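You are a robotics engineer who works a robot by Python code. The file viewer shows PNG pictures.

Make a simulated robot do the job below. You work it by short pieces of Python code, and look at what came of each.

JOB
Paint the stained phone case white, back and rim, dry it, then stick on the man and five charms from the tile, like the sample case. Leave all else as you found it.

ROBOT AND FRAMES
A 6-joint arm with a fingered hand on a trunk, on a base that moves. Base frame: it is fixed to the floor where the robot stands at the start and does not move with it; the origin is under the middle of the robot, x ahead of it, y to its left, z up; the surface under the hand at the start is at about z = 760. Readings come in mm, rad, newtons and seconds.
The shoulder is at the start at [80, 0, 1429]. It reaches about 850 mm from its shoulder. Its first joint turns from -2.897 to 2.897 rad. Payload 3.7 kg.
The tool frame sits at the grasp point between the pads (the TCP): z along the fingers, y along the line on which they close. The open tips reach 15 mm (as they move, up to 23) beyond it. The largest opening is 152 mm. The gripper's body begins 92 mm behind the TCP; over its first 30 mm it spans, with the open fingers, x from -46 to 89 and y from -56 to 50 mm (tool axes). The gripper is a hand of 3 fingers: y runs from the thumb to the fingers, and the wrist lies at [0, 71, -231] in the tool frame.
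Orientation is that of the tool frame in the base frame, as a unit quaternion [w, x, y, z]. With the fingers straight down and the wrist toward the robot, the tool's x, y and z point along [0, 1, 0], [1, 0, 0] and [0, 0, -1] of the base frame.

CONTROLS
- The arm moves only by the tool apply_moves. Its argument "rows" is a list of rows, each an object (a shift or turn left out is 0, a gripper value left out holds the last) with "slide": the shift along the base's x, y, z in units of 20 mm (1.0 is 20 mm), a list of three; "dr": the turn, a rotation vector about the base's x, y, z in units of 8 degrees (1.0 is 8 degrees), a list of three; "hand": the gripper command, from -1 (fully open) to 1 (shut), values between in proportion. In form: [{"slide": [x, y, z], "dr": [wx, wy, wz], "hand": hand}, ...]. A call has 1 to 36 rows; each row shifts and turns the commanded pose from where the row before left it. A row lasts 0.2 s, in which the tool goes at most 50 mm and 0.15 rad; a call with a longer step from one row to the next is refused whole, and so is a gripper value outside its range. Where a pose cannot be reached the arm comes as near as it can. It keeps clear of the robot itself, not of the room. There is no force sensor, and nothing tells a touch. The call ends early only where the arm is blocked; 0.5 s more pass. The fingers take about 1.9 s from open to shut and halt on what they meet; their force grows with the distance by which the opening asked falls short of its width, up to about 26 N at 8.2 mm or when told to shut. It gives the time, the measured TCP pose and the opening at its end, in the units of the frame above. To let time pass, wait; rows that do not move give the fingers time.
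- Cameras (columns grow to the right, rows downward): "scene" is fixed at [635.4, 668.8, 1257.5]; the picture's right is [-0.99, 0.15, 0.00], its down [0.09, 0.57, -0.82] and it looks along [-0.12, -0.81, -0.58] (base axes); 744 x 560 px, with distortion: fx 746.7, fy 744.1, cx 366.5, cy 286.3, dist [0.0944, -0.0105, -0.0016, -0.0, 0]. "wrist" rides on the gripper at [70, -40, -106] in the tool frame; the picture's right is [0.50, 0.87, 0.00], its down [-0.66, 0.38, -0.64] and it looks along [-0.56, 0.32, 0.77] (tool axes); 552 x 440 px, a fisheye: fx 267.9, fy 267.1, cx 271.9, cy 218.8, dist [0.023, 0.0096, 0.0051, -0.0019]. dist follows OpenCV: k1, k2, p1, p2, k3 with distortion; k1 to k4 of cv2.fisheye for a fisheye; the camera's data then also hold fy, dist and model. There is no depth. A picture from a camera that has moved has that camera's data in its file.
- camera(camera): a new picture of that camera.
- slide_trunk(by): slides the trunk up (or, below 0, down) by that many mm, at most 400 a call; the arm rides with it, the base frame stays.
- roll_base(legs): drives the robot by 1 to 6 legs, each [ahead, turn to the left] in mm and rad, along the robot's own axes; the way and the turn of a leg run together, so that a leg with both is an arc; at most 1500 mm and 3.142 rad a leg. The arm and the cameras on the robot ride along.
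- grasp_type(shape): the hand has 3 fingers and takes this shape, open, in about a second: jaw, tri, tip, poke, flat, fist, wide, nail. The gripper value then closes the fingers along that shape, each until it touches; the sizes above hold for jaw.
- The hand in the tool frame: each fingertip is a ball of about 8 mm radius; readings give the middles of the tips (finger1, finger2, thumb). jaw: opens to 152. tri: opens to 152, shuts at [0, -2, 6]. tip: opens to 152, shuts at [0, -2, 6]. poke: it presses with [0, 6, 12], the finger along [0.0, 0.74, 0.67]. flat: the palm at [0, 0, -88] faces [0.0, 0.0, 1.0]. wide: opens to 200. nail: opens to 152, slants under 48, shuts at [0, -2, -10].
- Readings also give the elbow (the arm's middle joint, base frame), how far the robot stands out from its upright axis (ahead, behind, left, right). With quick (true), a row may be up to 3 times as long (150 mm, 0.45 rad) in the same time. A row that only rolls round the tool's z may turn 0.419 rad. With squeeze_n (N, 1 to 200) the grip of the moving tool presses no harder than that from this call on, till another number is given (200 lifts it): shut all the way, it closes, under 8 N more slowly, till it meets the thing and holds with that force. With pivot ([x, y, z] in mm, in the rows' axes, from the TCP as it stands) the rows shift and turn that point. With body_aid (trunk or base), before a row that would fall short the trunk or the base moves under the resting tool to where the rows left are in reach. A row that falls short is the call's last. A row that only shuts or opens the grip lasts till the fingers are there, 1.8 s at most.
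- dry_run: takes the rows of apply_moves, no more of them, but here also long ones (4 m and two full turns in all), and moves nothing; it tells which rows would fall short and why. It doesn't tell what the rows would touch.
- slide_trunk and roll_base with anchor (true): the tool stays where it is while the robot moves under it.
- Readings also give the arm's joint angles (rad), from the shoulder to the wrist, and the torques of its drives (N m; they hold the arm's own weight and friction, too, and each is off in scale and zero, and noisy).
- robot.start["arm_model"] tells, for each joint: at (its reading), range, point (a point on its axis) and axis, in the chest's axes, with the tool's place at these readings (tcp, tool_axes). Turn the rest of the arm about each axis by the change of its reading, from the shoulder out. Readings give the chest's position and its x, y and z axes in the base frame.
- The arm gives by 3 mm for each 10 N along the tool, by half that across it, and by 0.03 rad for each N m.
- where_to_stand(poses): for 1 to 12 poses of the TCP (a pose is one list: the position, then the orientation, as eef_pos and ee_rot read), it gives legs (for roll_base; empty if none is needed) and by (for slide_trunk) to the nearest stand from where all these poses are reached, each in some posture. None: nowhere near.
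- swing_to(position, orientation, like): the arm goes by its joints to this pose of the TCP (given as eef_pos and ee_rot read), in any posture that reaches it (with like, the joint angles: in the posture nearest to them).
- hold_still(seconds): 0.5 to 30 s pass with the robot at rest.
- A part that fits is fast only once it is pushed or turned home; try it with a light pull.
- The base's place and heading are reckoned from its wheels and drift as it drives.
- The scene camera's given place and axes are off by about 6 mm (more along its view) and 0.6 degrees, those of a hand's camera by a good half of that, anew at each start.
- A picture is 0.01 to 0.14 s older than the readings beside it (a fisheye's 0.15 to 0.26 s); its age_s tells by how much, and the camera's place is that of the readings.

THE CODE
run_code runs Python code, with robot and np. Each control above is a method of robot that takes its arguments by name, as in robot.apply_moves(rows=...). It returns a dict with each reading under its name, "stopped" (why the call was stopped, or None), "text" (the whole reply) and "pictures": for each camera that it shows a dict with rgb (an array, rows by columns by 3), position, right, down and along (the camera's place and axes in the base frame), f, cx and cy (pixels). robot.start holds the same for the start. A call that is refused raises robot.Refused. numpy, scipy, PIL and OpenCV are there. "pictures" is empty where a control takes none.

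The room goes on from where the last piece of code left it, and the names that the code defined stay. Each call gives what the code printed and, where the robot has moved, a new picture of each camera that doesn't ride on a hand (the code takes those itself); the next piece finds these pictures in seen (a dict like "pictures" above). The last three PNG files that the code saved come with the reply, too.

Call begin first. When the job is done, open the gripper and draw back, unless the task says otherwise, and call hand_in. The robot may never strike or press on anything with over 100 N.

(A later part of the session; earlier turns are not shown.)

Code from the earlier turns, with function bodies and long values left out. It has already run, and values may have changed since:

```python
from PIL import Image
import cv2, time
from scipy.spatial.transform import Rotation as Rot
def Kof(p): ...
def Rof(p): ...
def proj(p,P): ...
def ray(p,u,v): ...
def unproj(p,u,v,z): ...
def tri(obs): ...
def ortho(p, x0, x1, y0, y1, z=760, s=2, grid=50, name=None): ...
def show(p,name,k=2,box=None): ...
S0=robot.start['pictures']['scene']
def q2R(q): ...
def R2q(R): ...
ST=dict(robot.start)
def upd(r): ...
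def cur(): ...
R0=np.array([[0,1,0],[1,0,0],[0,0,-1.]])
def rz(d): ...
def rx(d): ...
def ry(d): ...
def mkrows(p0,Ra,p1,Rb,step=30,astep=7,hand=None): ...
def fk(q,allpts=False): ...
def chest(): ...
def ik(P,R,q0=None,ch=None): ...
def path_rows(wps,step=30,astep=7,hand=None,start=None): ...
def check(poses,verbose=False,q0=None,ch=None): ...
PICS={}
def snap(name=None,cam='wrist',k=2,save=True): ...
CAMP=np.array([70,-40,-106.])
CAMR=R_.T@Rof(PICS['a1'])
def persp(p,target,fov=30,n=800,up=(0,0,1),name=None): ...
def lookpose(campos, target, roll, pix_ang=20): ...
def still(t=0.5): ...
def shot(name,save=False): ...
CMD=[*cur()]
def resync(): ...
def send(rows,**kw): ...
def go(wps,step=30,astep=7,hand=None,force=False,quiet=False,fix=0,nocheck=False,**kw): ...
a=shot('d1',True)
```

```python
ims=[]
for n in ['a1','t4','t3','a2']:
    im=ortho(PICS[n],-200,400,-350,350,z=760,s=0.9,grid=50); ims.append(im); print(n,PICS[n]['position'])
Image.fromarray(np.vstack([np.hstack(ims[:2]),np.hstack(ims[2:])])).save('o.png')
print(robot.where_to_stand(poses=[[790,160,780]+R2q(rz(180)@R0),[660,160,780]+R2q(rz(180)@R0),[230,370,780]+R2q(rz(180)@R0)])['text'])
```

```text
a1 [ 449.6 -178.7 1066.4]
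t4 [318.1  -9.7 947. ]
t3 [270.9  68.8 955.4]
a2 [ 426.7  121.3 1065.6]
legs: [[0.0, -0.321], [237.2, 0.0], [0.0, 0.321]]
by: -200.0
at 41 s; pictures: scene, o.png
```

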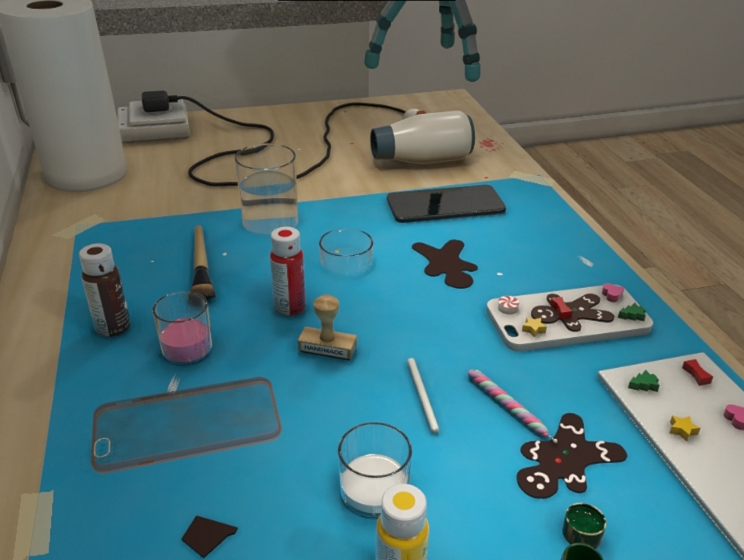

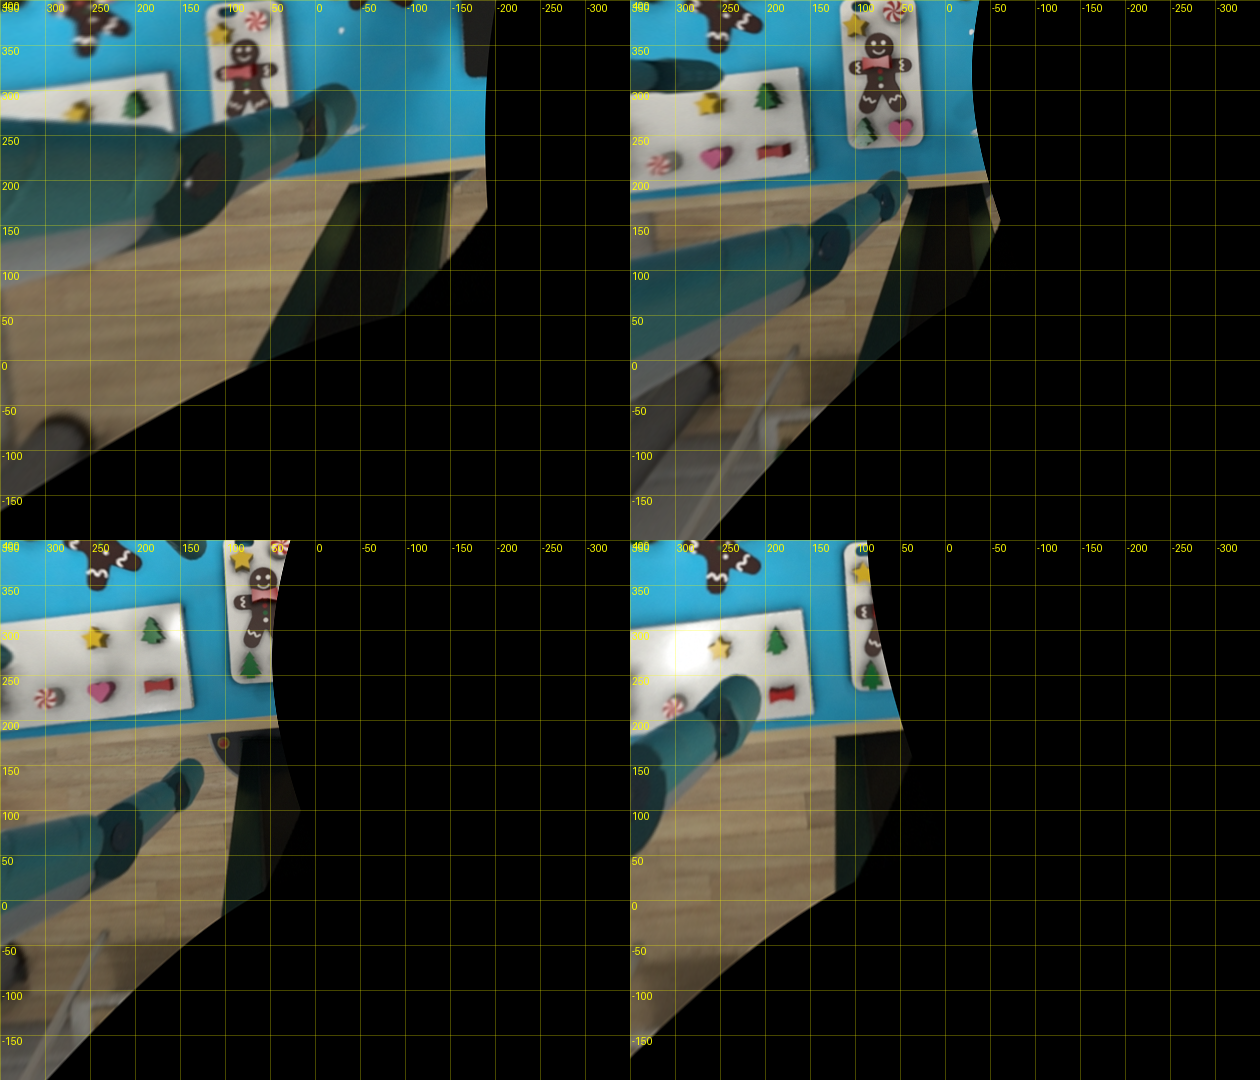

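```python
go([((420,-340,900),rz(20)@R0)]); shot('d2')
def bestlook(campos,target,pix=15,rolls=range(0,360,20)):
    out=[]
    a=np.asarray(target,float)-campos;a/=np.linalg.norm(a)
    u=np.cross(a,[0,0,1]) if abs(a[2])<0.95 else np.cross(a,[1,0,0]);u/=np.linalg.norm(u);v=np.cross(a,u)
    for ro in rolls:
        d=np.cos(np.radians(ro))*v+np.sin(np.radians(ro))*u;r=np.cross(d,a)
        Rc=np.stack([r,d,a],1)@Rot.from_euler('x',-pix,degrees=True).as_matrix()
        R=Rc@CAMR.T;uu,s,vt=np.linalg.svd(R);R=uu@vt
        P=np.asarray(campos,float)-R@CAMP
        q,e=ik(P,R)
        ang=np.degrees(Rot.from_matrix(R@cur()[1].T).magnitude())
        out.append((ro,P,R,q,e,ang))
    return out
for o in bestlook(np.array([450,-350,1050.]),(0,0,1050)):
    print(o[0],o[1],o[2][:,2],o[3],round(o[4],1),round(o[5]))
```

```text
t 42.8 at [ 421.5 -340.6  899. ] err [ 1.5 -0.6 -1. ] aerr [-0.04 -0.25 -0.05] gap 151.9 q [ 0.66  0.8   0.    0.53 -0.58 -1.72 -0.98]
0 [ 347.12 -270.27 1021.83] [-0.71  0.56  0.42] [ 0.44  0.8   0.    0.15 -1.44 -2.01 -2.55] 177.2 115
20 [ 353.04 -262.65 1023.45] [-0.8   0.44  0.4 ] [ 0.42  0.85  0.    0.13 -1.23 -2.01 -2.6 ] 141.4 116
40 [ 358.27 -255.93 1028.27] [-0.88  0.34  0.32] [ 0.4   0.86  0.    0.21 -1.07 -2.01 -2.76] 110.1 120
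60 [ 362.16 -250.92 1035.72] [-0.94  0.27  0.21] [ 0.41  0.9   0.    0.24 -0.88 -1.94 -2.91] 81.8 125
80 [ 364.26 -248.22 1044.88] [-0.97  0.23  0.07] [ 0.43  0.99  0.    0.15 -0.66 -1.85 -3.  ] 56.0 132
100 [ 364.31 -248.16 1054.67] [-0.97  0.23 -0.07] [ 0.48  1.1   0.    0.03 -0.46 -1.76 -3.  ] 51.6 141
120 [ 362.3  -250.74 1063.89] [-0.94  0.27 -0.21] [ 0.54  1.14  0.    0.03 -0.27 -1.74 -3.  ] 85.0 150
140 [ 358.48 -255.66 1071.43] [-0.88  0.34 -0.32] [ 0.61  1.17  0.    0.03 -0.07 -1.74 -3.  ] 130.8 160
160 [ 353.3  -262.31 1076.39] [-0.8   0.44 -0.4 ] [ 0.8   0.87  0.    0.77  0.46 -2.01 -3.  ] 159.2 171
180 [ 347.4  -269.91 1078.17] [-0.72  0.56 -0.42] [ 0.85  1.13  0.    0.17  0.51 -2.01  2.3 ] 13.1 179
200 [ 341.47 -277.52 1076.55] [-0.63  0.67 -0.4 ] [ 0.94  1.16  0.    0.03  0.68 -2.01  2.08] 34.0 168
220 [ 336.25 -284.24 1071.73] [-0.55  0.77 -0.32] [ 1.01  1.12  0.    0.03  0.85 -2.01  1.97] 72.4 158
240 [ 332.35 -289.26 1064.28] [-0.49  0.85 -0.21] [ 1.07  1.07  0.    0.03  1.01 -2.01  1.88] 116.9 148
260 [ 330.25 -291.96 1055.12] [-0.46  0.89 -0.07] [ 1.12  1.01  0.    0.03  1.19 -2.01  1.83] 163.4 139
280 [ 330.2  -292.02 1045.33] [-0.46  0.89  0.07] [ 1.16  0.94  0.    0.03  1.42 -2.01  1.84] 209.9 130
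300 [ 332.21 -289.44 1036.11] [-0.49  0.85  0.21] [ 0.78  0.39  0.    0.67 -2.86 -2.01 -3.  ] 251.6 124
320 [ 336.03 -284.52 1028.57] [-0.55  0.77  0.32] [ 0.65  0.42  0.    0.6  -2.53 -2.01 -3.  ] 236.1 119
340 [ 341.21 -277.86 1023.61] [-0.63  0.67  0.4 ] [ 0.5   0.55  0.    0.49 -1.96 -2.01 -2.84] 211.8 116
at 43 s; pictures: scene
```

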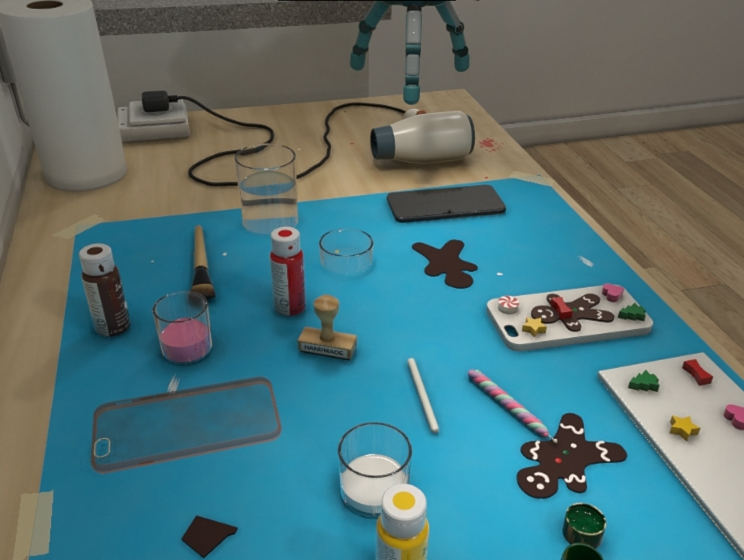

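```python
go([((380,-200,960),rz(90)@R0),((330,-50,960),rz(130)@R0)])
t0=ST['t']
r=upd(robot.roll_base(legs=[[100,0]])); print(r['text']); print('dt',ST['t']-t0); resync()
```

```text
t 47.1 at [331.  -47.9 961.6] err [1.  2.1 1.6] aerr [-0.08  0.22 -0.01] gap 151.9 q [-0.03 -0.22  0.    2.28 -0.53 -1.59 -2.38]
t: 48.9
eef_pos: [429.9, -49.8, 962.1]
ee_rot: [-0.001, -0.341, 0.94, 0.003]
finger_gap: 151.9
shape: jaw
fingertips: [[73.4, 41.8, 6.4], [-73.4, 42.0, 5.6], [0.2, -83.6, 5.9]]
joint angles: [-0.021, -0.216, 0.0, 2.283, -0.524, -1.587, -2.384]
joint torques: [0.18, 2.49, 0.31, 5.18, -0.4, 0.57, 0.04]
elbow: [139.5, -1.5, 1100.5]
trunk travel left (down, up): [-800.0, 40.0]
robot x, y, heading: [98.8, -2.0, -0.001]
stands out: [398.0, 268.0, 304.0, 304.0]
chest position: [96.7, 0.3, 1440.4]
chest axes: [[1.0, -0.0014, 0.0012], [0.0014, 1.0, 0.0], [-0.0012, 0.0, 1.0]]
dt 1.7999999999999972
at 49 s; pictures: scene
```

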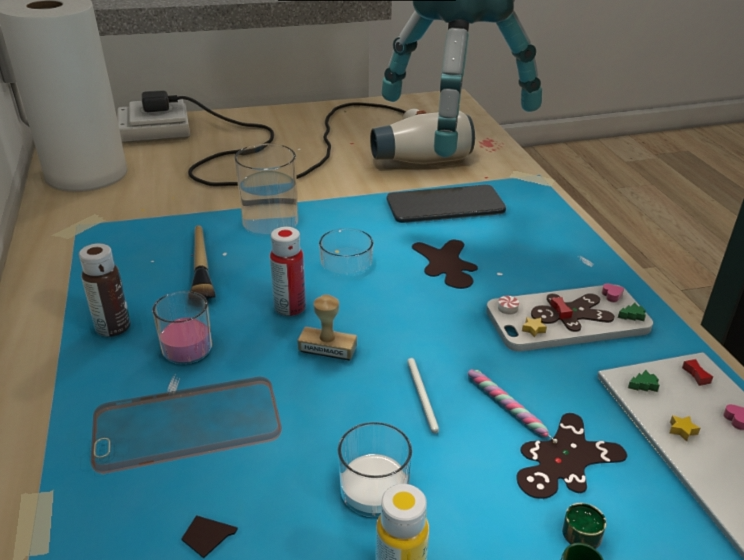

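```python
SEEDS=[np.array([0,0.4,0,1.4,s5,-1.4,s7]) for s5,s7 in [(-0.5,-2),(0.5,2),(0,0)]]
def ikm(P,R,ch=None,seeds=SEEDS):
    best=None
    c=(ch or chest())[0]
    for s in seeds:
        s=s.copy();s[0]=-np.arctan2(P[1]-c[1],P[0]-c[0]-80)
        q,e=ik(P,R,s,ch)
        if best is None or e<best[1]-1e-3: best=(q,e)
    return best
for bx in [190]:
  for cz in [1440,1350,1280]:
    ch=(np.array([bx,0,cz],float),np.eye(3))
    print('base',bx,'chest',cz)
    for nm,P,yaws in [('brush',(722,-130,770),[3,183]),('casefar',(790,160,780),[0,90,135,180,-135,-90]),('bow',(230,180,775),[0,90,135,180,-135,-90]),('man',(235,375,785),[0,90,180,-90])]:
        for yw in yaws:
            q,e=ikm(P,rz(yw)@R0,ch); print('  ',nm,yw,q,round(e,1))
```

```text
base 190 chest 1440
   brush 3 [ 0.24  0.75  0.    0.24 -0.19 -1.45 -0.22] 60.5
   brush 183 [ 0.34  0.48  0.    0.6   0.55 -0.49  2.34] 0.0
   casefar 0 [-0.27  0.8   0.    0.24  0.17 -1.39  0.21] 97.4
   casefar 90 [-0.4   0.77  0.    0.24 -0.67 -1.14 -0.84] 76.5
   casefar 135 [-0.4   0.74  0.    0.24  2.21  0.76  1.83] 49.8
   casefar 180 [-0.34  0.71  0.    0.24  2.36  0.29  1.02] 29.9
   casefar -135 [-0.24  0.72  0.    0.24 -2.21  0.4  -1.32] 33.0
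   casefar -90 [-0.19  0.75  0.    0.24 -2.26  0.86 -1.95] 56.2
   bow 0 [-1.4  -0.29  0.    1.61  0.69 -1.49  1.29] 0.0
   bow 90 [-1.73 -0.09  0.    1.43  0.11 -2.01  0.18] 6.0
   bow 135 [-1.94 -0.1   0.    1.46 -0.29 -1.99 -0.44] 0.0
   bow 180 [-2.12 -0.21  0.    1.55 -0.59 -1.73 -1.  ] 0.0
   bow -135 [-2.18 -0.35  0.    1.66 -0.73 -1.25 -1.53] 0.0
   bow -90 [-1.92 -0.47  0.    1.72 -0.39 -0.63 -2.55] 0.0
   man 0 [-1.48  0.31  0.    0.97  0.71 -1.41  1.31] 0.0
   man 90 [-1.65  0.7   0.    0.24  0.05 -1.61  0.06] 6.3
   man 180 [-1.85  0.36  0.    0.88 -0.67 -1.49 -1.15] 0.0
   man -90 [-1.69  0.06  0.    1.31 -0.12 -0.68 -2.96] 0.0
base 190 chest 1350
   brush 3 [ 0.24  0.88  0.    0.24 -0.19 -1.71 -0.26] 22.6
   brush 183 [ 0.34  0.33  0.    1.23  0.31 -0.92  2.65] 0.0
   casefar 0 [-0.27  0.94  0.    0.24  0.17 -1.62  0.23] 61.4
   casefar 90 [-0.41  0.91  0.    0.24 -0.63 -1.36 -0.95] 37.8
   casefar 135 [-0.42  0.88  0.    0.24 -0.8  -0.97 -1.52] 6.9
   casefar 180 [-0.34  0.62  0.    0.78 -0.32 -0.75 -2.64] 0.0
   casefar -135 [-0.23  0.65  0.    0.71  0.49 -0.8   2.34] 0.0
   casefar -90 [-0.17  0.89  0.    0.24  0.79 -1.08  1.37] 14.5
   bow 0 [-1.4  -0.34  0.    2.    0.7  -1.75  1.5 ] 0.0
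   bow 90 [-1.78 -0.33  0.    1.91  0.13 -2.01  0.26] 61.5
   bow 135 [-1.85 -0.3   0.    1.91 -0.33 -2.01 -0.62] 50.1
   bow 180 [-2.12 -0.26  0.    1.94 -0.65 -2.   -1.2 ] 0.0
   bow -135 [-2.18 -0.41  0.    2.05 -0.69 -1.51 -1.75] 0.0
   bow -90 [-1.92 -0.54  0.    2.12 -0.28 -0.93 -2.7 ] 0.0
   man 0 [-1.48  0.23  0.    1.43  0.7  -1.7   1.56] 0.0
   man 90 [-1.65  0.71  0.    0.51  0.06 -2.01  0.08] 29.1
   man 180 [-1.85  0.27  0.    1.37 -0.69 -1.8  -1.41] 0.0
   man -90 [-1.69  0.02  0.    1.71 -0.09 -1.03 -3.  ] 0.9
base 190 chest 1280
   brush 3 [ 0.24  0.94  0.    0.36 -0.2  -1.96 -0.3 ] 0.0
   brush 183 [ 0.34  0.33  0.    1.5   0.27 -1.18  2.73] 0.0
   casefar 0 [-0.27  1.04  0.    0.24  0.18 -1.8   0.26] 39.8
   casefar 90 [-0.42  1.02  0.    0.24 -0.63 -1.53 -1.04] 14.8
   casefar 135 [-0.42  0.73  0.    0.83 -0.67 -1.33 -1.85] 0.0
   casefar 180 [-0.34  0.57  0.    1.14 -0.25 -1.05 -2.75] 0.0
   casefar -135 [-0.23  0.59  0.    1.1   0.39 -1.1   2.51] 0.0
   casefar -90 [-0.17  0.8   0.    0.68  0.7  -1.39  1.64] 0.0
   bow 0 [-1.4  -0.32  0.    2.26  0.75 -1.95  1.69] 0.0
   bow 90 [-1.83 -0.48  0.    2.22  0.15 -2.01  0.33] 95.1
   bow 135 [-1.77 -0.43  0.    2.22 -0.35 -2.01 -0.76] 82.7
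   bow 180 [-2.02 -0.33  0.    2.23 -0.67 -2.01 -1.41] 30.1
   bow -135 [-2.18 -0.4   0.    2.31 -0.69 -1.72 -1.92] 0.0
   bow -90 [-1.92 -0.54  0.    2.38 -0.24 -1.18 -2.78] 0.0
   man 0 [-1.48  0.25  0.    1.67  0.74 -1.9   1.73] 0.0
   man 90 [-1.65  1.03  0.    0.03  0.05 -1.97  0.08] 54.5
   man 180 [-1.85  0.29  0.    1.62 -0.75 -2.   -1.59] 0.0
   man -90 [-1.7   0.05  0.    1.94 -0.1  -1.29 -3.  ] 4.6
at 49 s; pictures: none, as the robot has not moved
```

```python
t0=ST['t']
r=upd(robot.roll_base(legs=[[92,0]])); print(r['text']); print('dt',ST['t']-t0); resync()
go([((600,0,960),rz(150)@R0)])
r=upd(robot.slide_trunk(by=-120,anchor=True)); print(r['text']); resync()
```

```text
t: 50.6
eef_pos: [520.7, -50.4, 961.7]
ee_rot: [-0.001, -0.341, 0.94, 0.003]
finger_gap: 151.9
shape: jaw
fingertips: [[73.4, 41.8, 6.4], [-73.4, 42.0, 5.6], [0.2, -83.6, 5.9]]
joint angles: [-0.021, -0.216, 0.0, 2.283, -0.524, -1.587, -2.384]
joint torques: [0.8, 2.7, 0.54, 5.2, -0.45, 0.56, 0.08]
elbow: [229.9, -2.3, 1095.1]
trunk travel left (down, up): [-800.0, 40.0]
robot x, y, heading: [191.9, -0.1, -0.004]
stands out: [398.0, 268.0, 304.0, 304.0]
chest position: [189.1, -0.0, 1441.0]
chest axes: [[1.0, -0.0017, 0.0012], [0.0017, 1.0, 0.0], [-0.0012, 0.0, 1.0]]
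dt 1.7000000000000028
t 51.9 at [602.7   1.2 960.1] err [2.7 1.2 0.1] aerr [ 0.   -0.   -0.25] gap 151.9 q [-0.14 -0.03  0.    2.09 -0.41 -1.49 -2.56]
t: 54.3
eef_pos: [603.3, 2.0, 961.1]
ee_rot: [0.0, -0.498, 0.867, 0.0]
finger_gap: 151.9
shape: jaw
fingertips: [[73.4, 41.8, 6.4], [-73.4, 42.0, 5.6], [0.2, -83.6, 5.9]]
joint angles: [-0.14, 0.194, 0.0, 2.367, -0.442, -1.941, -2.77]
joint torques: [0.59, 7.38, 0.32, 3.4, -0.14, 0.8, 0.07]
elbow: [369.7, 14.2, 990.8]
trunk travel left (down, up): [-680.0, 160.0]
robot x, y, heading: [191.8, -0.1, -0.004]
stands out: [498.0, 268.0, 304.0, 304.0]
chest position: [189.0, 0.5, 1319.9]
chest axes: [[1.0, -0.0016, -0.0001], [0.0016, 1.0, 0.0], [0.0001, 0.0, 1.0]]
at 54 s; pictures: scene
```

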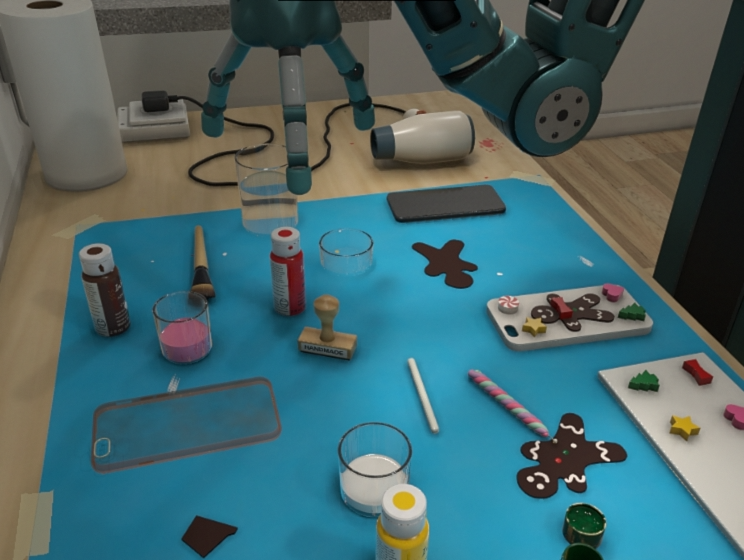

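```python
go([((720,190,900),rz(150)@R0)]); shot('k1',True)
go([((720,270,900),rz(170)@R0)]); shot('k2')
go([((600,300,910),rz(150)@R0)]); shot('k3',True)
go([((680,100,900),rz(135)@R0)]); shot('k4')
go([((715,-30,900),rz(135)@R0)]); shot('k5',True)
```

```text
t 56.3 at [717.3 189.5 899. ] err [-2.7 -0.5 -1. ] aerr [-0.31  0.08 -0.25] gap 151.9 q [-0.53  0.52  0.    1.53 -0.6  -1.64 -2.26]
t 57.9 at [720.1 269.6 899.5] err [ 0.1 -0.4 -0.5] aerr [-0.07  0.09 -0.07] gap 151.9 q [-0.64  0.59  0.    1.39 -0.49 -1.48 -2.41]
t 59.9 at [599.4 298.8 909.9] err [-0.6 -1.2 -0.1] aerr [-0.03 -0.41  0.41] gap 151.9 q [-0.9   0.47  0.    1.66 -0.74 -1.89 -2.05]
t 62.6 at [679.8  99.4 899.1] err [-0.2 -0.6 -0.9] aerr [ 0.15 -0.06 -0.08] gap 151.9 q [-0.4   0.36  0.    1.81 -0.65 -1.8  -2.24]
t 64.5 at [715.6 -33.3 899. ] err [ 0.6 -3.3 -1. ] aerr [0.32 0.13 0.03] gap 151.9 q [-0.04  0.38  0.    1.78 -0.49 -1.63 -2.48]
at 65 s; pictures: scene, k1.png, k3.png, k5.png
```

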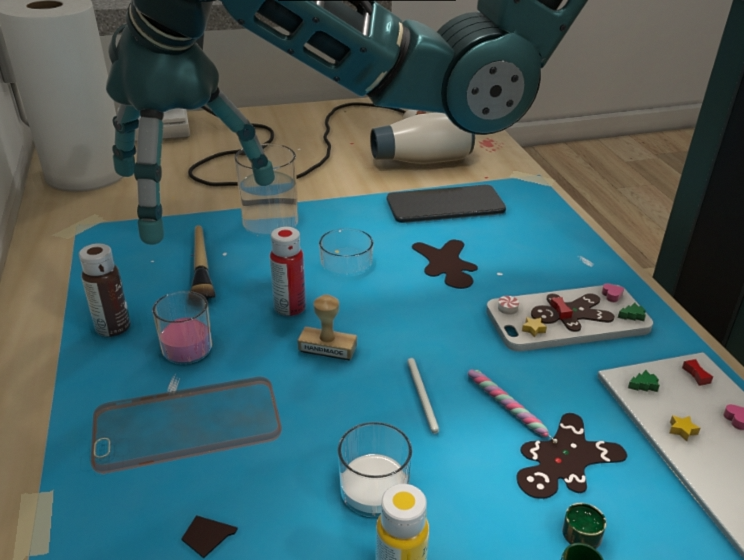

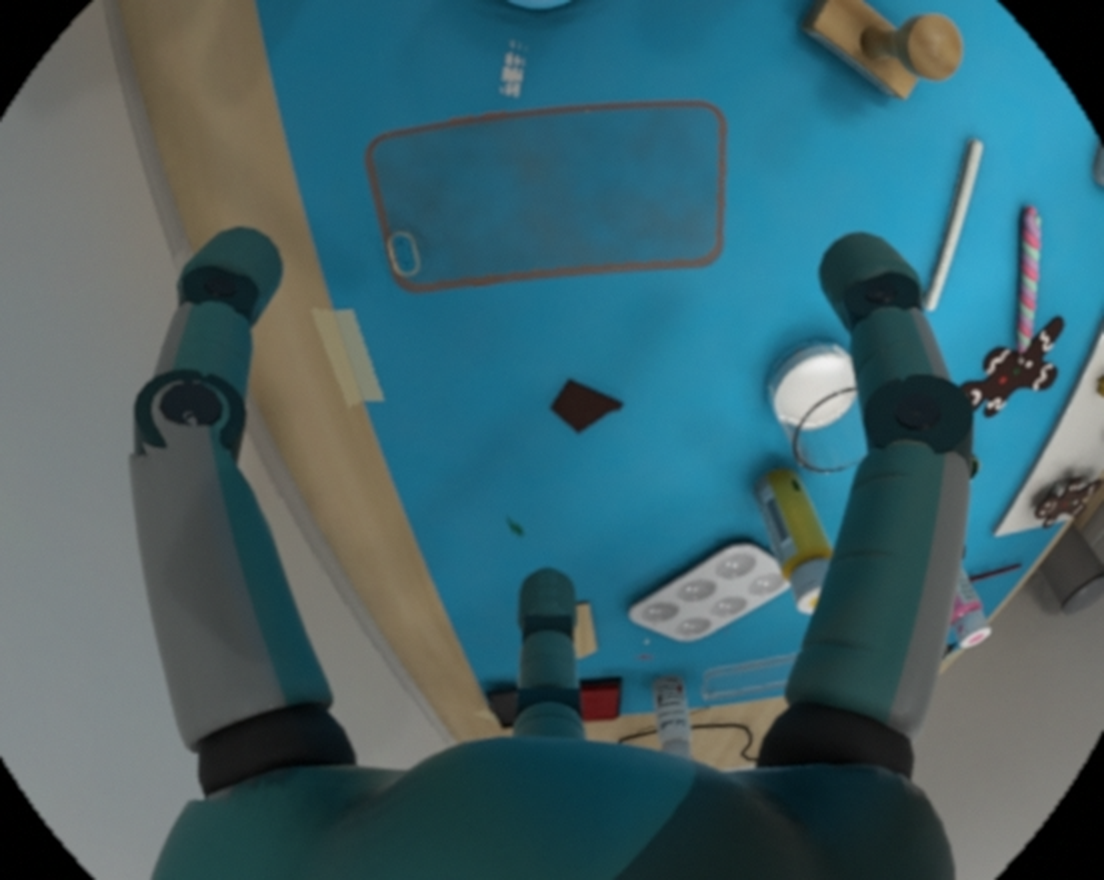

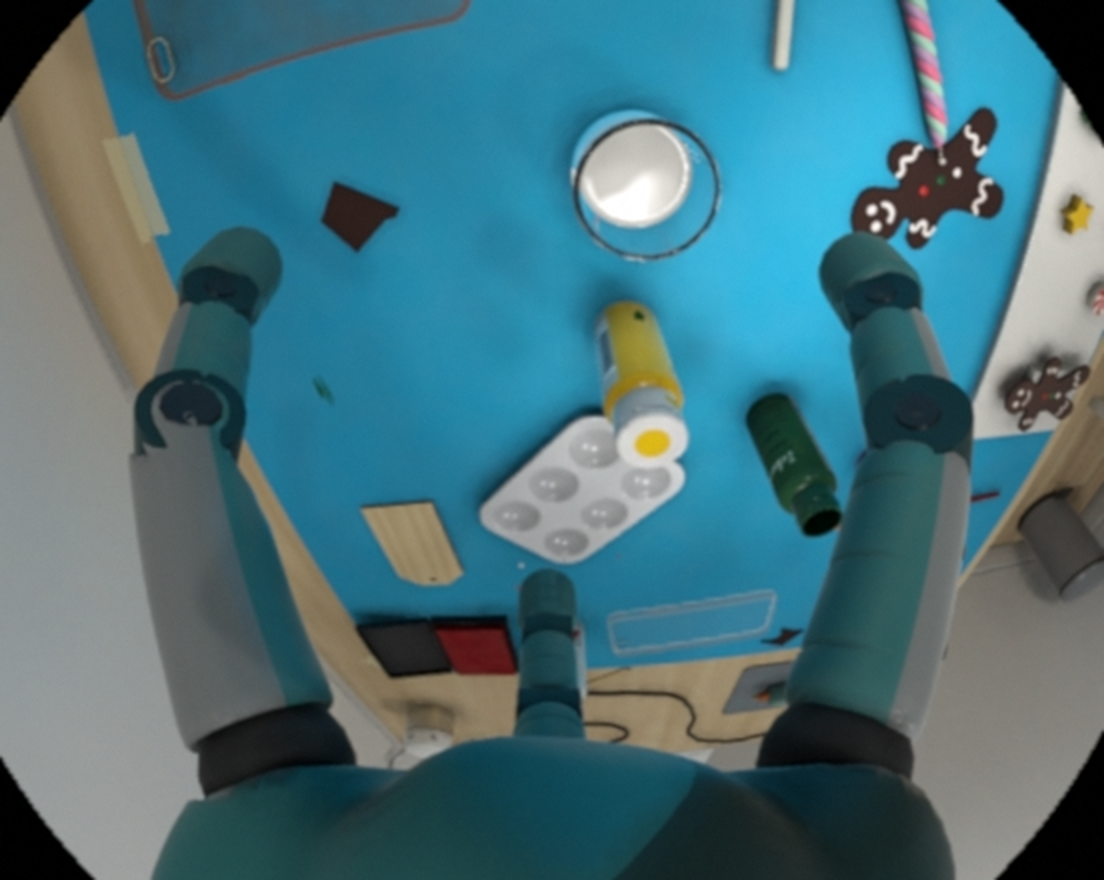

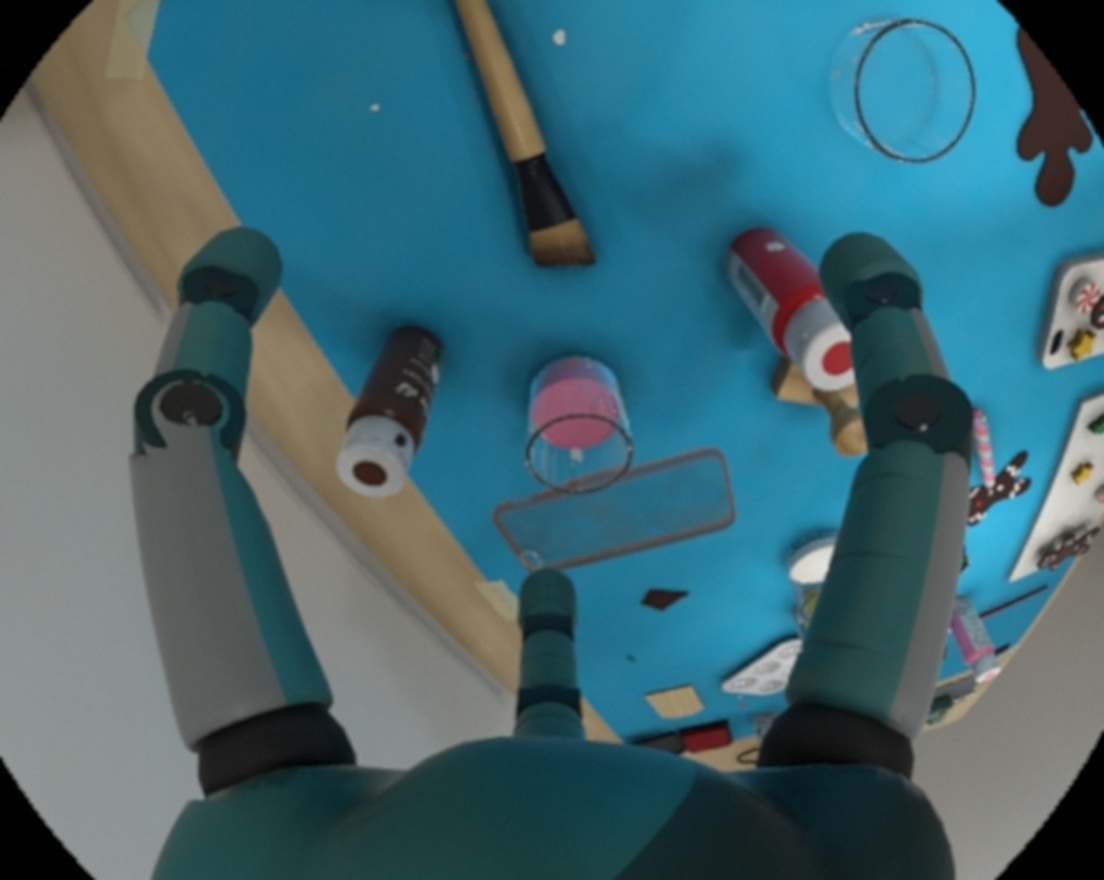

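```python
go([((715,-100,900),rz(125)@R0)]); shot('k6')
go([((715,-110,905),rz(80)@R0)]); shot('k7')
go([((690,-60,905),rz(50)@R0)]); shot('k8',True)
ims=[ortho(PICS[n],660,790,-220,0,z=767,s=4,grid=10) for n in ['k6','k7']]
Image.fromarray(np.vstack(ims)).save('o.png')
SC=snap('sc1',cam='scene',save=False)
d=np.abs(SC['rgb'].astype(int)-S0['rgb'].astype(int)).max(2)
Image.fromarray(np.hstack([S0['rgb'][330:530,380:660],SC['rgb'][330:530,380:660]])).resize((1680,600),Image.LANCZOS).save('s.png')
```

```text
t 66.1 at [ 714.8 -102.8  901.4] err [-0.2 -2.8  1.4] aerr [-0.03  0.11  0.17] gap 151.9 q [ 0.11  0.41  0.    1.73 -0.51 -1.62 -2.46]
t 68.3 at [ 713.2 -112.2  904.1] err [-1.8 -2.2 -0.9] aerr [ 0.12  0.1  -0.21] gap 151.9 q [ 0.09  0.55  0.    1.49 -0.77 -1.98 -1.83]
[ 710. -100.  905.] [ 0.07  0.54  0.    1.48 -0.78 -2.01 -1.74] 10.9
[705. -90. 905.] [ 0.06  0.53  0.    1.47 -0.78 -2.01 -1.65] 28.2
[700. -80. 905.] [ 0.05  0.51  0.    1.47 -0.77 -2.01 -1.56] 45.5
[695. -70. 905.] [ 0.04  0.48  0.    1.48 -0.75 -2.01 -1.46] 62.5
[690. -60. 905.] [ 0.03  0.45  0.    1.5  -0.72 -2.01 -1.36] 79.0
Traceback (most recent call last):
  File "code24", line 4, in <module>
    go([((690,-60,905),rz(50)@R0)]); shot('k8',True)
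    ~~^^^^^^^^^^^^^^^^^^^^^^^^^^^^^
  File "code17", line 20, in go
    check(poses,True); raise Exception('unreachable %.1f'%e)
                       ^^^^^^^^^^^^^^^^^^^^^^^^^^^^^^^^^^^^^
Exception: unreachable 79.0
at 69 s; pictures: scene
```

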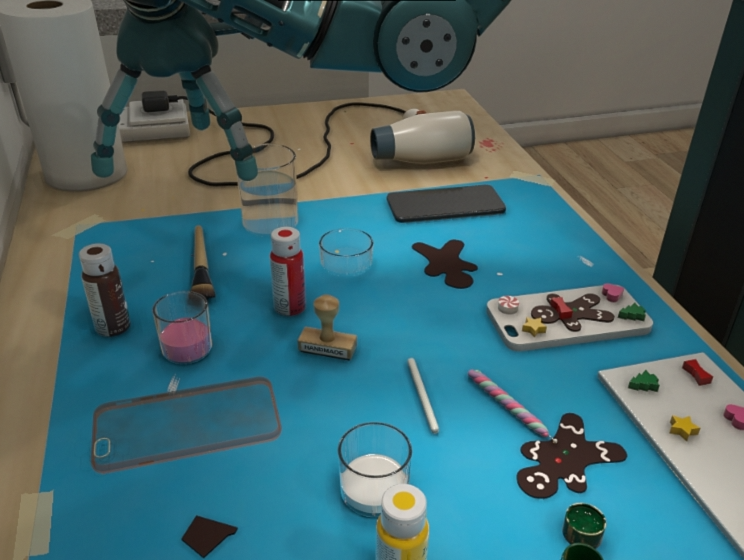

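```python
ims=[ortho(PICS[n],660,790,-220,0,z=767,s=4,grid=10) for n in ['k6','k7']]
Image.fromarray(np.vstack(ims)).save('o.png')
SC=snap('sc1',cam='scene',save=False)
Image.fromarray(np.hstack([S0['rgb'][330:530,380:660],SC['rgb'][330:530,380:660]])).resize((1680,600),Image.LANCZOS).save('s.png')
# mask of the open hand in the wrist picture
names=[n for n in PICS if PICS[n]['model']=='fisheye']
stack=np.stack([PICS[n]['rgb'].astype(float) for n in names])
sd=stack.std(0).mean(2)
M=np.full((440,552),255,np.uint8)
for poly in [[(88,128),(105,110),(135,108),(146,130),(128,170),(126,230),(172,350),(185,380),(80,440),(90,370),(60,240),(62,190)],[(405,130),(420,112),(445,112),(465,135),(490,195),(490,260),(465,370),(480,440),(375,385),(390,340),(425,220)],[(255,285),(292,280),(295,370),(255,370)],[(80,440),(90,380),(230,365),(320,365),(470,380),(480,440)]]:
    cv2.fillPoly(M,[np.array(poly)],0)
yy,xx=np.mgrid[:440,:552];M[np.hypot(xx-272,yy-219)>290]=0
HANDMASK=cv2.erode(M,np.ones((5,5),np.uint8))
im=PICS['k5']['rgb'].copy();im[HANDMASK==0]//=3;Image.fromarray(im).save('m.png')
print(names)
```

```text
['a1', 'a2', 'a3', 'a4', 'a5', 't1', 't0', 't2', 't3', 't4', 'c0', 'c1', 'c2', 'c3', 'd1', 'd2', 'k1', 'k2', 'k3', 'k4', 'k5', 'k6', 'k7']
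at 69 s; pictures: o.png, s.png, m.png
```

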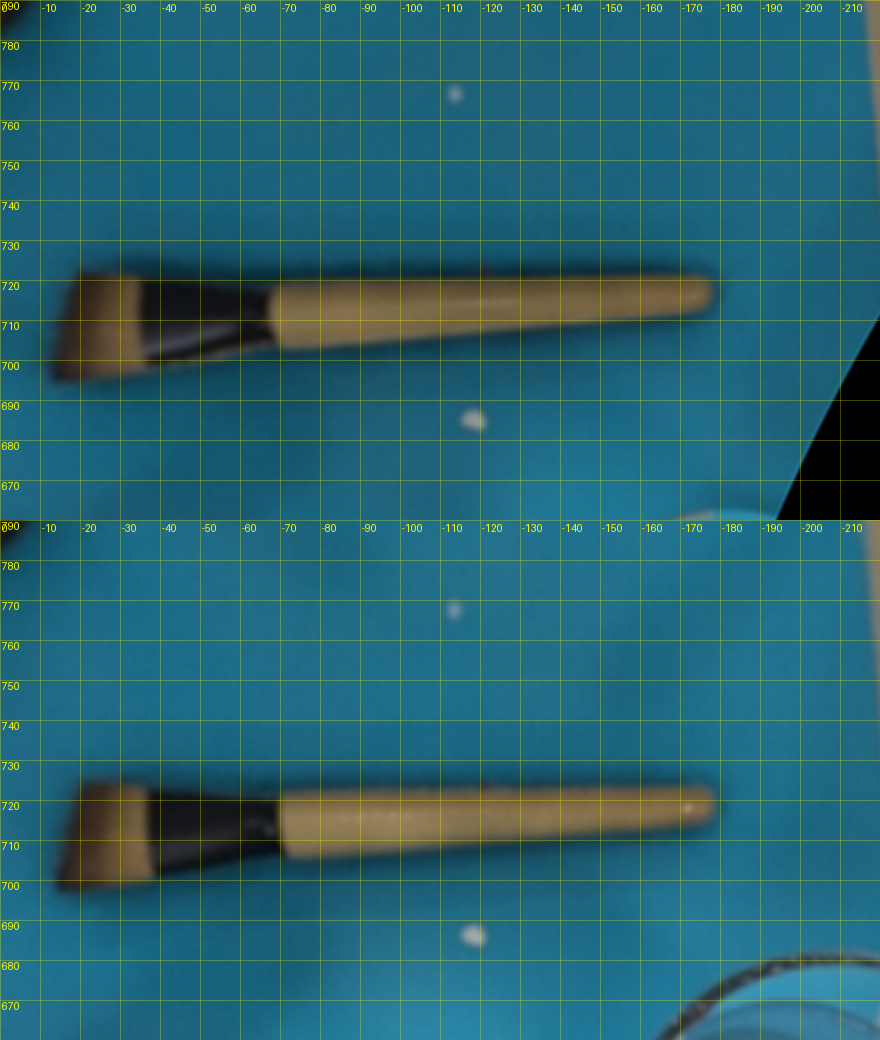

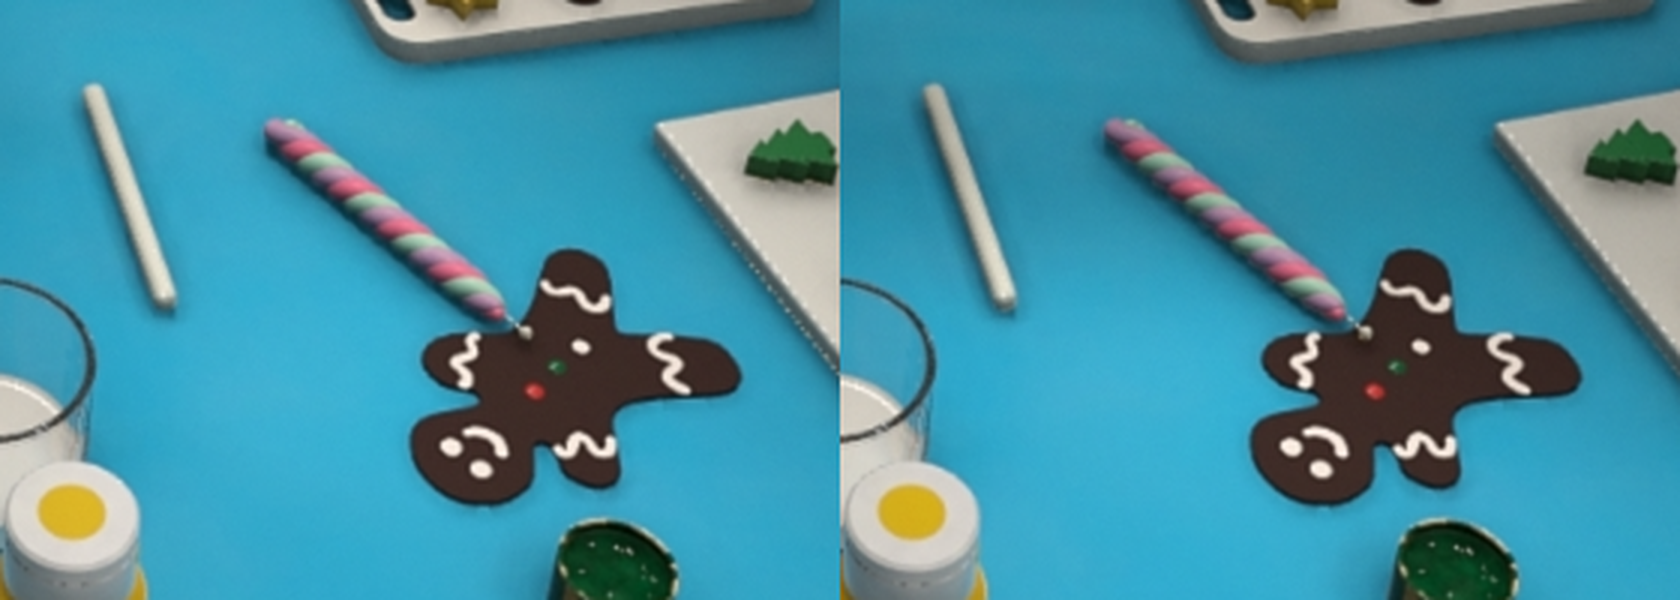

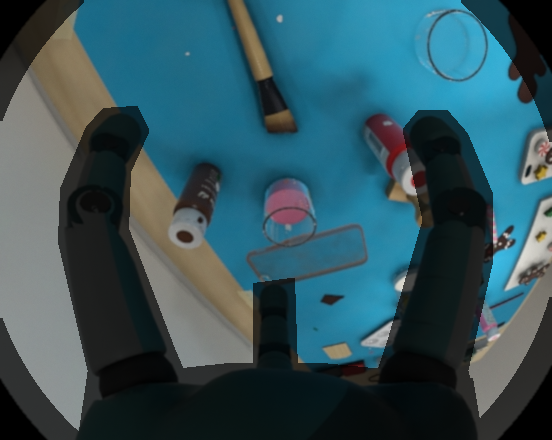

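```python
PICS['S0']=S0
LM={ # name: (x,y,z,half size,ref view)
'speck1':(685,-118,760,9,'k6'),'speck2':(767,-113,760,9,'k6'),'speck3':(366,-20,760,9,'t4'),'smear':(735,112,760,14,'k1'),
'scrap':(697,292,760,26,'k2'),'dface':(425,277,762,17,'a2'),'dbut':(377,247,762,14,'t1'),'dleg':(340,248,762,16,'t1'),'ulegs':(418,-72,762,30,'a1'),'uhead':(415,-14,762,20,'t4'),
'sface':(347,68,774,12,'t4'),'sbut':(308,66,774,13,'t4'),'smint':(381,51,779,9,'t4'),'tmint':(218,290,775,9,'t1'),'tface':(265,372,780,12,'t0'),'tlegs':(215,367,780,16,'t0'),
'hole':(790,188,771,13,'k1'),'smear2':(258,-33,760,14,'t4'),'tape':(828,262,760,18,'k2'),'green':(733,393,760,12,'k2'),'red':(285,-383,760,22,'d1'),'switch':(388,-418,810,14,'d1'),'ystar':(260,620,761,24,'a4'),'scrap2':(342,707,761,24,'a4')}
def patch(p,c,h,s=3):
    g=(np.arange(int(2*h*s))+.5)/s-h
    X,Y=np.meshgrid(c[0]+g,c[1]+g,indexing='ij')
    uv=proj(p,np.stack([X,Y,np.full_like(X,c[2])],-1)).astype(np.float32)
    im=cv2.remap(p['rgb'].astype(np.float32),uv[...,0],uv[...,1],cv2.INTER_CUBIC)
    mk=HANDMASK if p['model']=='fisheye' else np.full((560,744),255,np.uint8)
    m=cv2.remap(mk,uv[...,0],uv[...,1],cv2.INTER_NEAREST)
    return im,m
def match(pref,p,c,h,sr=12,s=3,cref=None):
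    T,m=patch(pref,c if cref is None else cref,h,s)
    I,m2=patch(p,c,h+sr,s)
    res=cv2.matchTemplate(I,T,cv2.TM_CCOEFF_NORMED)
    i,j=np.unravel_index(res.argmax(),res.shape)
    if i in(0,res.shape[0]-1) or j in(0,res.shape[1]-1): return None
    if m2[i:i+T.shape[0],j:j+T.shape[1]].min()==0: return None
    di=0.5*(res[i-1,j]-res[i+1,j])/(res[i-1,j]-2*res[i,j]+res[i+1,j]);dj=0.5*(res[i,j-1]-res[i,j+1])/(res[i,j-1]-2*res[i,j]+res[i,j+1])
    return np.array([c[0]+(i+di)/s-sr,c[1]+(j+dj)/s-sr,c[2]]),res[i,j]
OBS=[]
for ln,(x,y,z,h,ref) in LM.items():
    c=np.array([x,y,z],float);line=[]
    for vn,p in PICS.items():
        d=c-p['position'];dist=np.linalg.norm(d)
        if p['model']=='fisheye' and (dist>480 or -d[2]/dist<0.55): continue
        m=match(PICS[ref],p,c,h)
        if m is None or m[1]<0.82: continue
        OBS.append((ln,vn,proj(p,m[0])));line.append('%s(%.1f,%.1f)'%(vn,*(m[0]-c)[:2]))
    print(ln,' '.join(line))
```

```text
speck1 k5(-0.6,0.4) k6(0.0,0.0) k7(2.4,-1.0) sc1(5.7,-5.3) S0(5.7,-5.3)
speck2 k5(-0.3,0.3) k6(-0.0,0.0) k7(2.3,-0.9) sc1(7.1,-6.5) S0(7.1,-6.5)
speck3 a1(1.6,0.5) t4(-0.0,-0.0) c0(-0.3,-0.2) c2(1.6,0.9) c3(5.6,0.0) sc1(5.9,0.4) S0(5.9,0.4)
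smear k1(-0.0,-0.0) sc1(8.0,-7.4) S0(7.9,-7.4)
scrap k1(1.7,-1.1) k2(0.0,-0.0) k3(-0.3,-0.3) k4(1.2,0.9)
dface a2(-0.0,0.0) c1(0.3,-3.1) sc1(5.6,-0.3) S0(5.6,-0.3)
dbut t1(-0.0,0.0)
dleg t1(0.0,0.0) k3(10.1,4.3)
ulegs a1(-0.0,-0.0) sc1(3.8,0.7) S0(3.8,0.9)
uhead a1(2.8,-0.1) t4(0.0,0.0) c0(-0.5,-0.3) sc1(7.2,1.5) S0(7.1,1.5)
sface t3(2.7,-9.3) t4(-0.0,-0.0) c0(-0.2,-0.3) c1(0.5,0.4) c2(1.5,0.6) c3(5.3,0.2)
sbut t4(0.0,-0.0) c0(-0.2,-0.2) c1(0.8,0.5) c2(1.7,0.7) c3(5.5,0.3)
smint t4(-0.0,-0.0) c0(-0.2,-0.4) c1(0.6,0.1) c2(1.4,0.4) c3(5.5,-0.2) sc1(5.5,0.0) S0(5.5,0.0)
tmint a3(0.8,0.9) t1(0.0,-0.0) t2(3.5,2.8) t3(8.1,-7.1)
tface t0(0.0,-0.0)
tlegs t1(-1.8,-11.8) t0(-0.0,0.0) t2(0.2,-5.7)
hole k1(0.0,-0.0) k4(-1.4,0.7) sc1(9.6,-2.1) S0(9.6,-2.0)
smear2 
tape k1(1.4,-7.7) k2(-0.0,-0.0) k3(-1.7,-3.1)
green k1(1.3,-2.0) k2(-0.0,-0.0) k3(-1.3,-0.6)
red 
switch d1(0.0,0.0)
ystar a3(-0.5,-1.7) a4(0.0,0.0)
scrap2 a4(-0.0,-0.0) a5(6.4,-7.8)
at 69 s; pictures: none, as the robot has not moved
```

```python
go([((650,0,930),rz(130)@R0),((560,120,920),rz(150)@R0)]); shot('m1')
r=upd(robot.slide_trunk(by=110,anchor=True)); resync()
go([((440,200,890),rz(150)@R0)]); shot('m2')
go([((420,280,890),rz(190)@R0)]); shot('m3')
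go([((340,200,860),rz(190)@R0)]); shot('m4')
go([((300,230,850),rz(220)@R0)]); shot('m5',True)
print(ST['elbow'])
```

```text
t 72.1 at [559.9 119.5 919.3] err [-0.1 -0.5 -0.7] aerr [-0.21  0.14  0.26] gap 151.9 q [-0.6   0.11  0.    2.28 -0.67 -1.95 -2.42]
t 76.3 at [439.1 198.5 890.9] err [-0.9 -1.5  0.9] aerr [ 0.07 -0.36 -0.25] gap 151.9 q [-1.15 -0.12  0.    1.95 -0.73 -1.83 -1.66]
t 78.4 at [419.3 281.7 889.1] err [-0.7  1.7 -0.9] aerr [ 0.19 -0.31 -0.18] gap 151.9 q [-1.29 -0.05  0.    1.88 -0.62 -1.49 -2.08]
t 80.2 at [337.9 199.7 861.9] err [-2.1 -0.3  1.9] aerr [ 0.28 -0.38 -0.18] gap 151.9 q [-1.58 -0.33  0.    2.02 -0.69 -1.55 -1.77]
t 82.2 at [300.7 230.4 849.4] err [ 0.7  0.4 -0.6] aerr [ 0.06 -0.15 -0.16] gap 151.9 q [-1.71 -0.33  0.    1.97 -0.61 -1.28 -2.06]
[281.4, -74.9, 1096.2]
at 83 s; pictures: scene, m5.png
```

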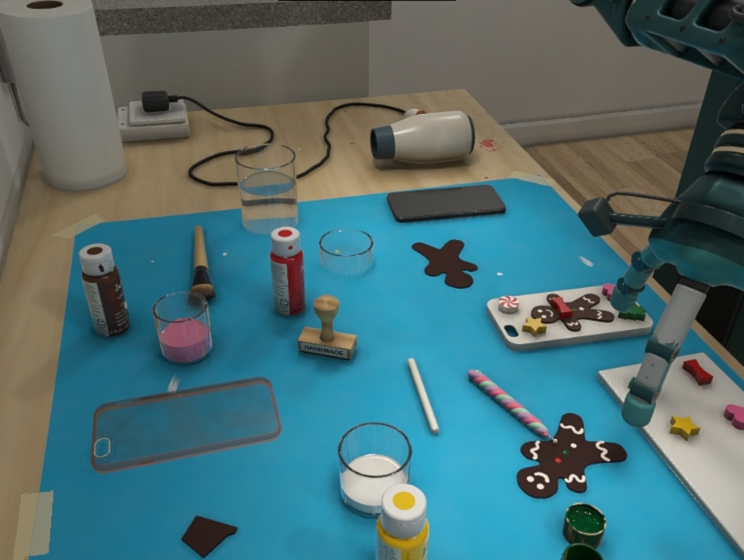

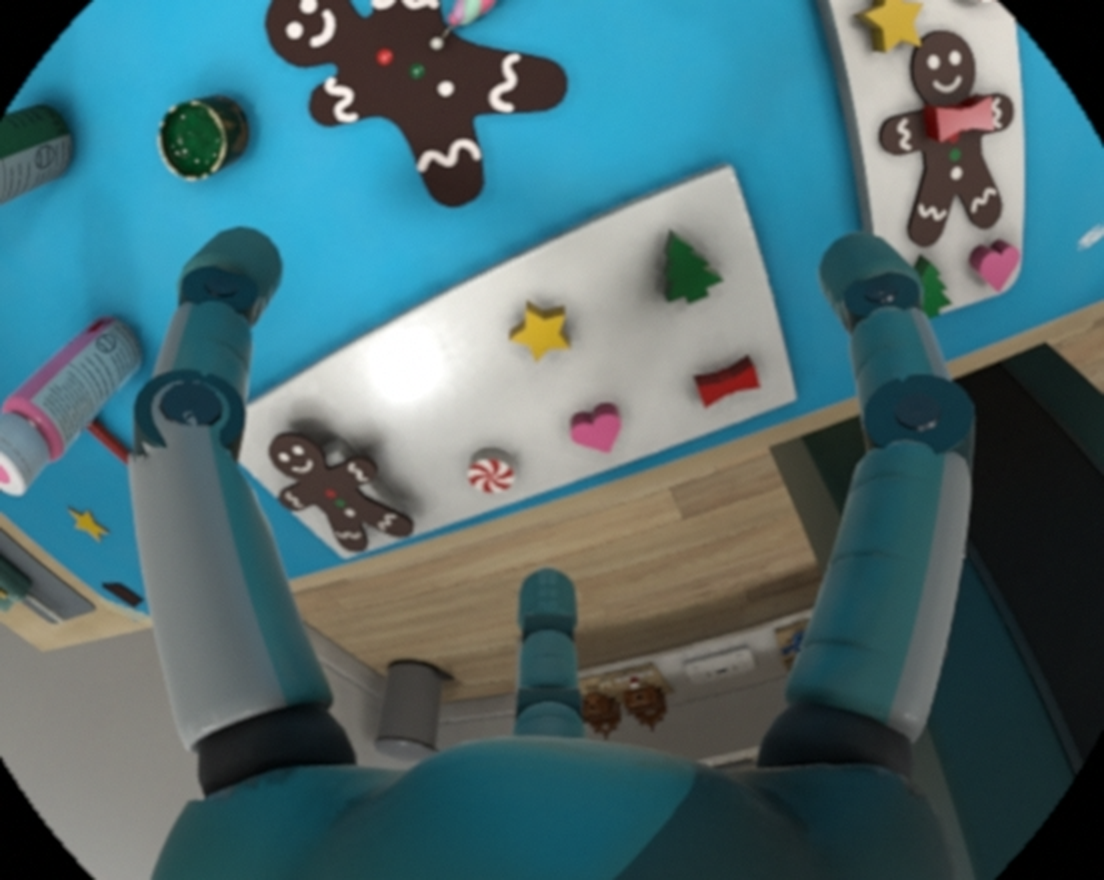

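```python
def tryshot(name,wps,save=False):
    try:
        rows,poses=path_rows(wps,start=(CMD[0],CMD[1]));e,q=check(poses)
        if e>3: print('skip',name,e); return
        go(wps,nocheck=True); shot(name,save)
    except robot.Refused as ex: print(ex)
tryshot('m6',[((300,260,850),rz(260)@R0)])
tryshot('m7',[((250,330,850),rz(220)@R0)])
tryshot('m8',[((240,380,845),rz(180)@R0)])
tryshot('m9',[((250,300,835),rz(160)@R0)],True)
tryshot('m10',[((260,220,835),rz(160)@R0)])
tryshot('m11',[((320,150,835),rz(160)@R0)])
tryshot('m12',[((380,220,835),rz(110)@R0)])
tryshot('m13',[((330,240,825),rz(60)@R0)])
tryshot('m14',[((330,230,830),rz(10)@R0)])
tryshot('m15',[((330,150,830),rz(-20)@R0)],True)
```

```text
skip m6 3.163903037062092
t 84.0 at [249.5 328.9 849.9] err [-0.5 -1.1 -0.1] aerr [ 0.06 -0.15 -0.31] gap 151.9 q [-1.83 -0.01  0.    1.69 -0.64 -1.38 -1.97]
t 86.2 at [238.  380.2 845.7] err [-2.   0.2  0.7] aerr [ 0.32 -0.16 -0.32] gap 151.9 q [-1.84  0.29  0.    1.27 -0.68 -1.73 -1.35]
t 87.8 at [250.4 298.1 834.2] err [ 0.4 -1.9 -0.8] aerr [-0.12 -0.23 -0.36] gap 151.9 q [-1.84  0.11  0.    1.48 -0.61 -1.97 -1.09]
t 89.4 at [259.4 219.4 832.9] err [-0.6 -0.6 -2.1] aerr [-0.06 -0.32 -0.2 ] gap 151.9 q [-1.88 -0.12  0.    1.74 -0.6  -2.02 -1.06]
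t 91.3 at [319.6 149.3 836.5] err [-0.4 -0.7  1.5] aerr [-0.12 -0.23 -0.2 ] gap 151.9 q [-1.68 -0.36  0.    1.94 -0.65 -1.87 -1.22]
skip m12 26.551740000040976
skip m13 50.40816180399241
skip m14 52.839375282885015
skip m15 48.72041484590699
at 92 s; pictures: scene, m9.png
```

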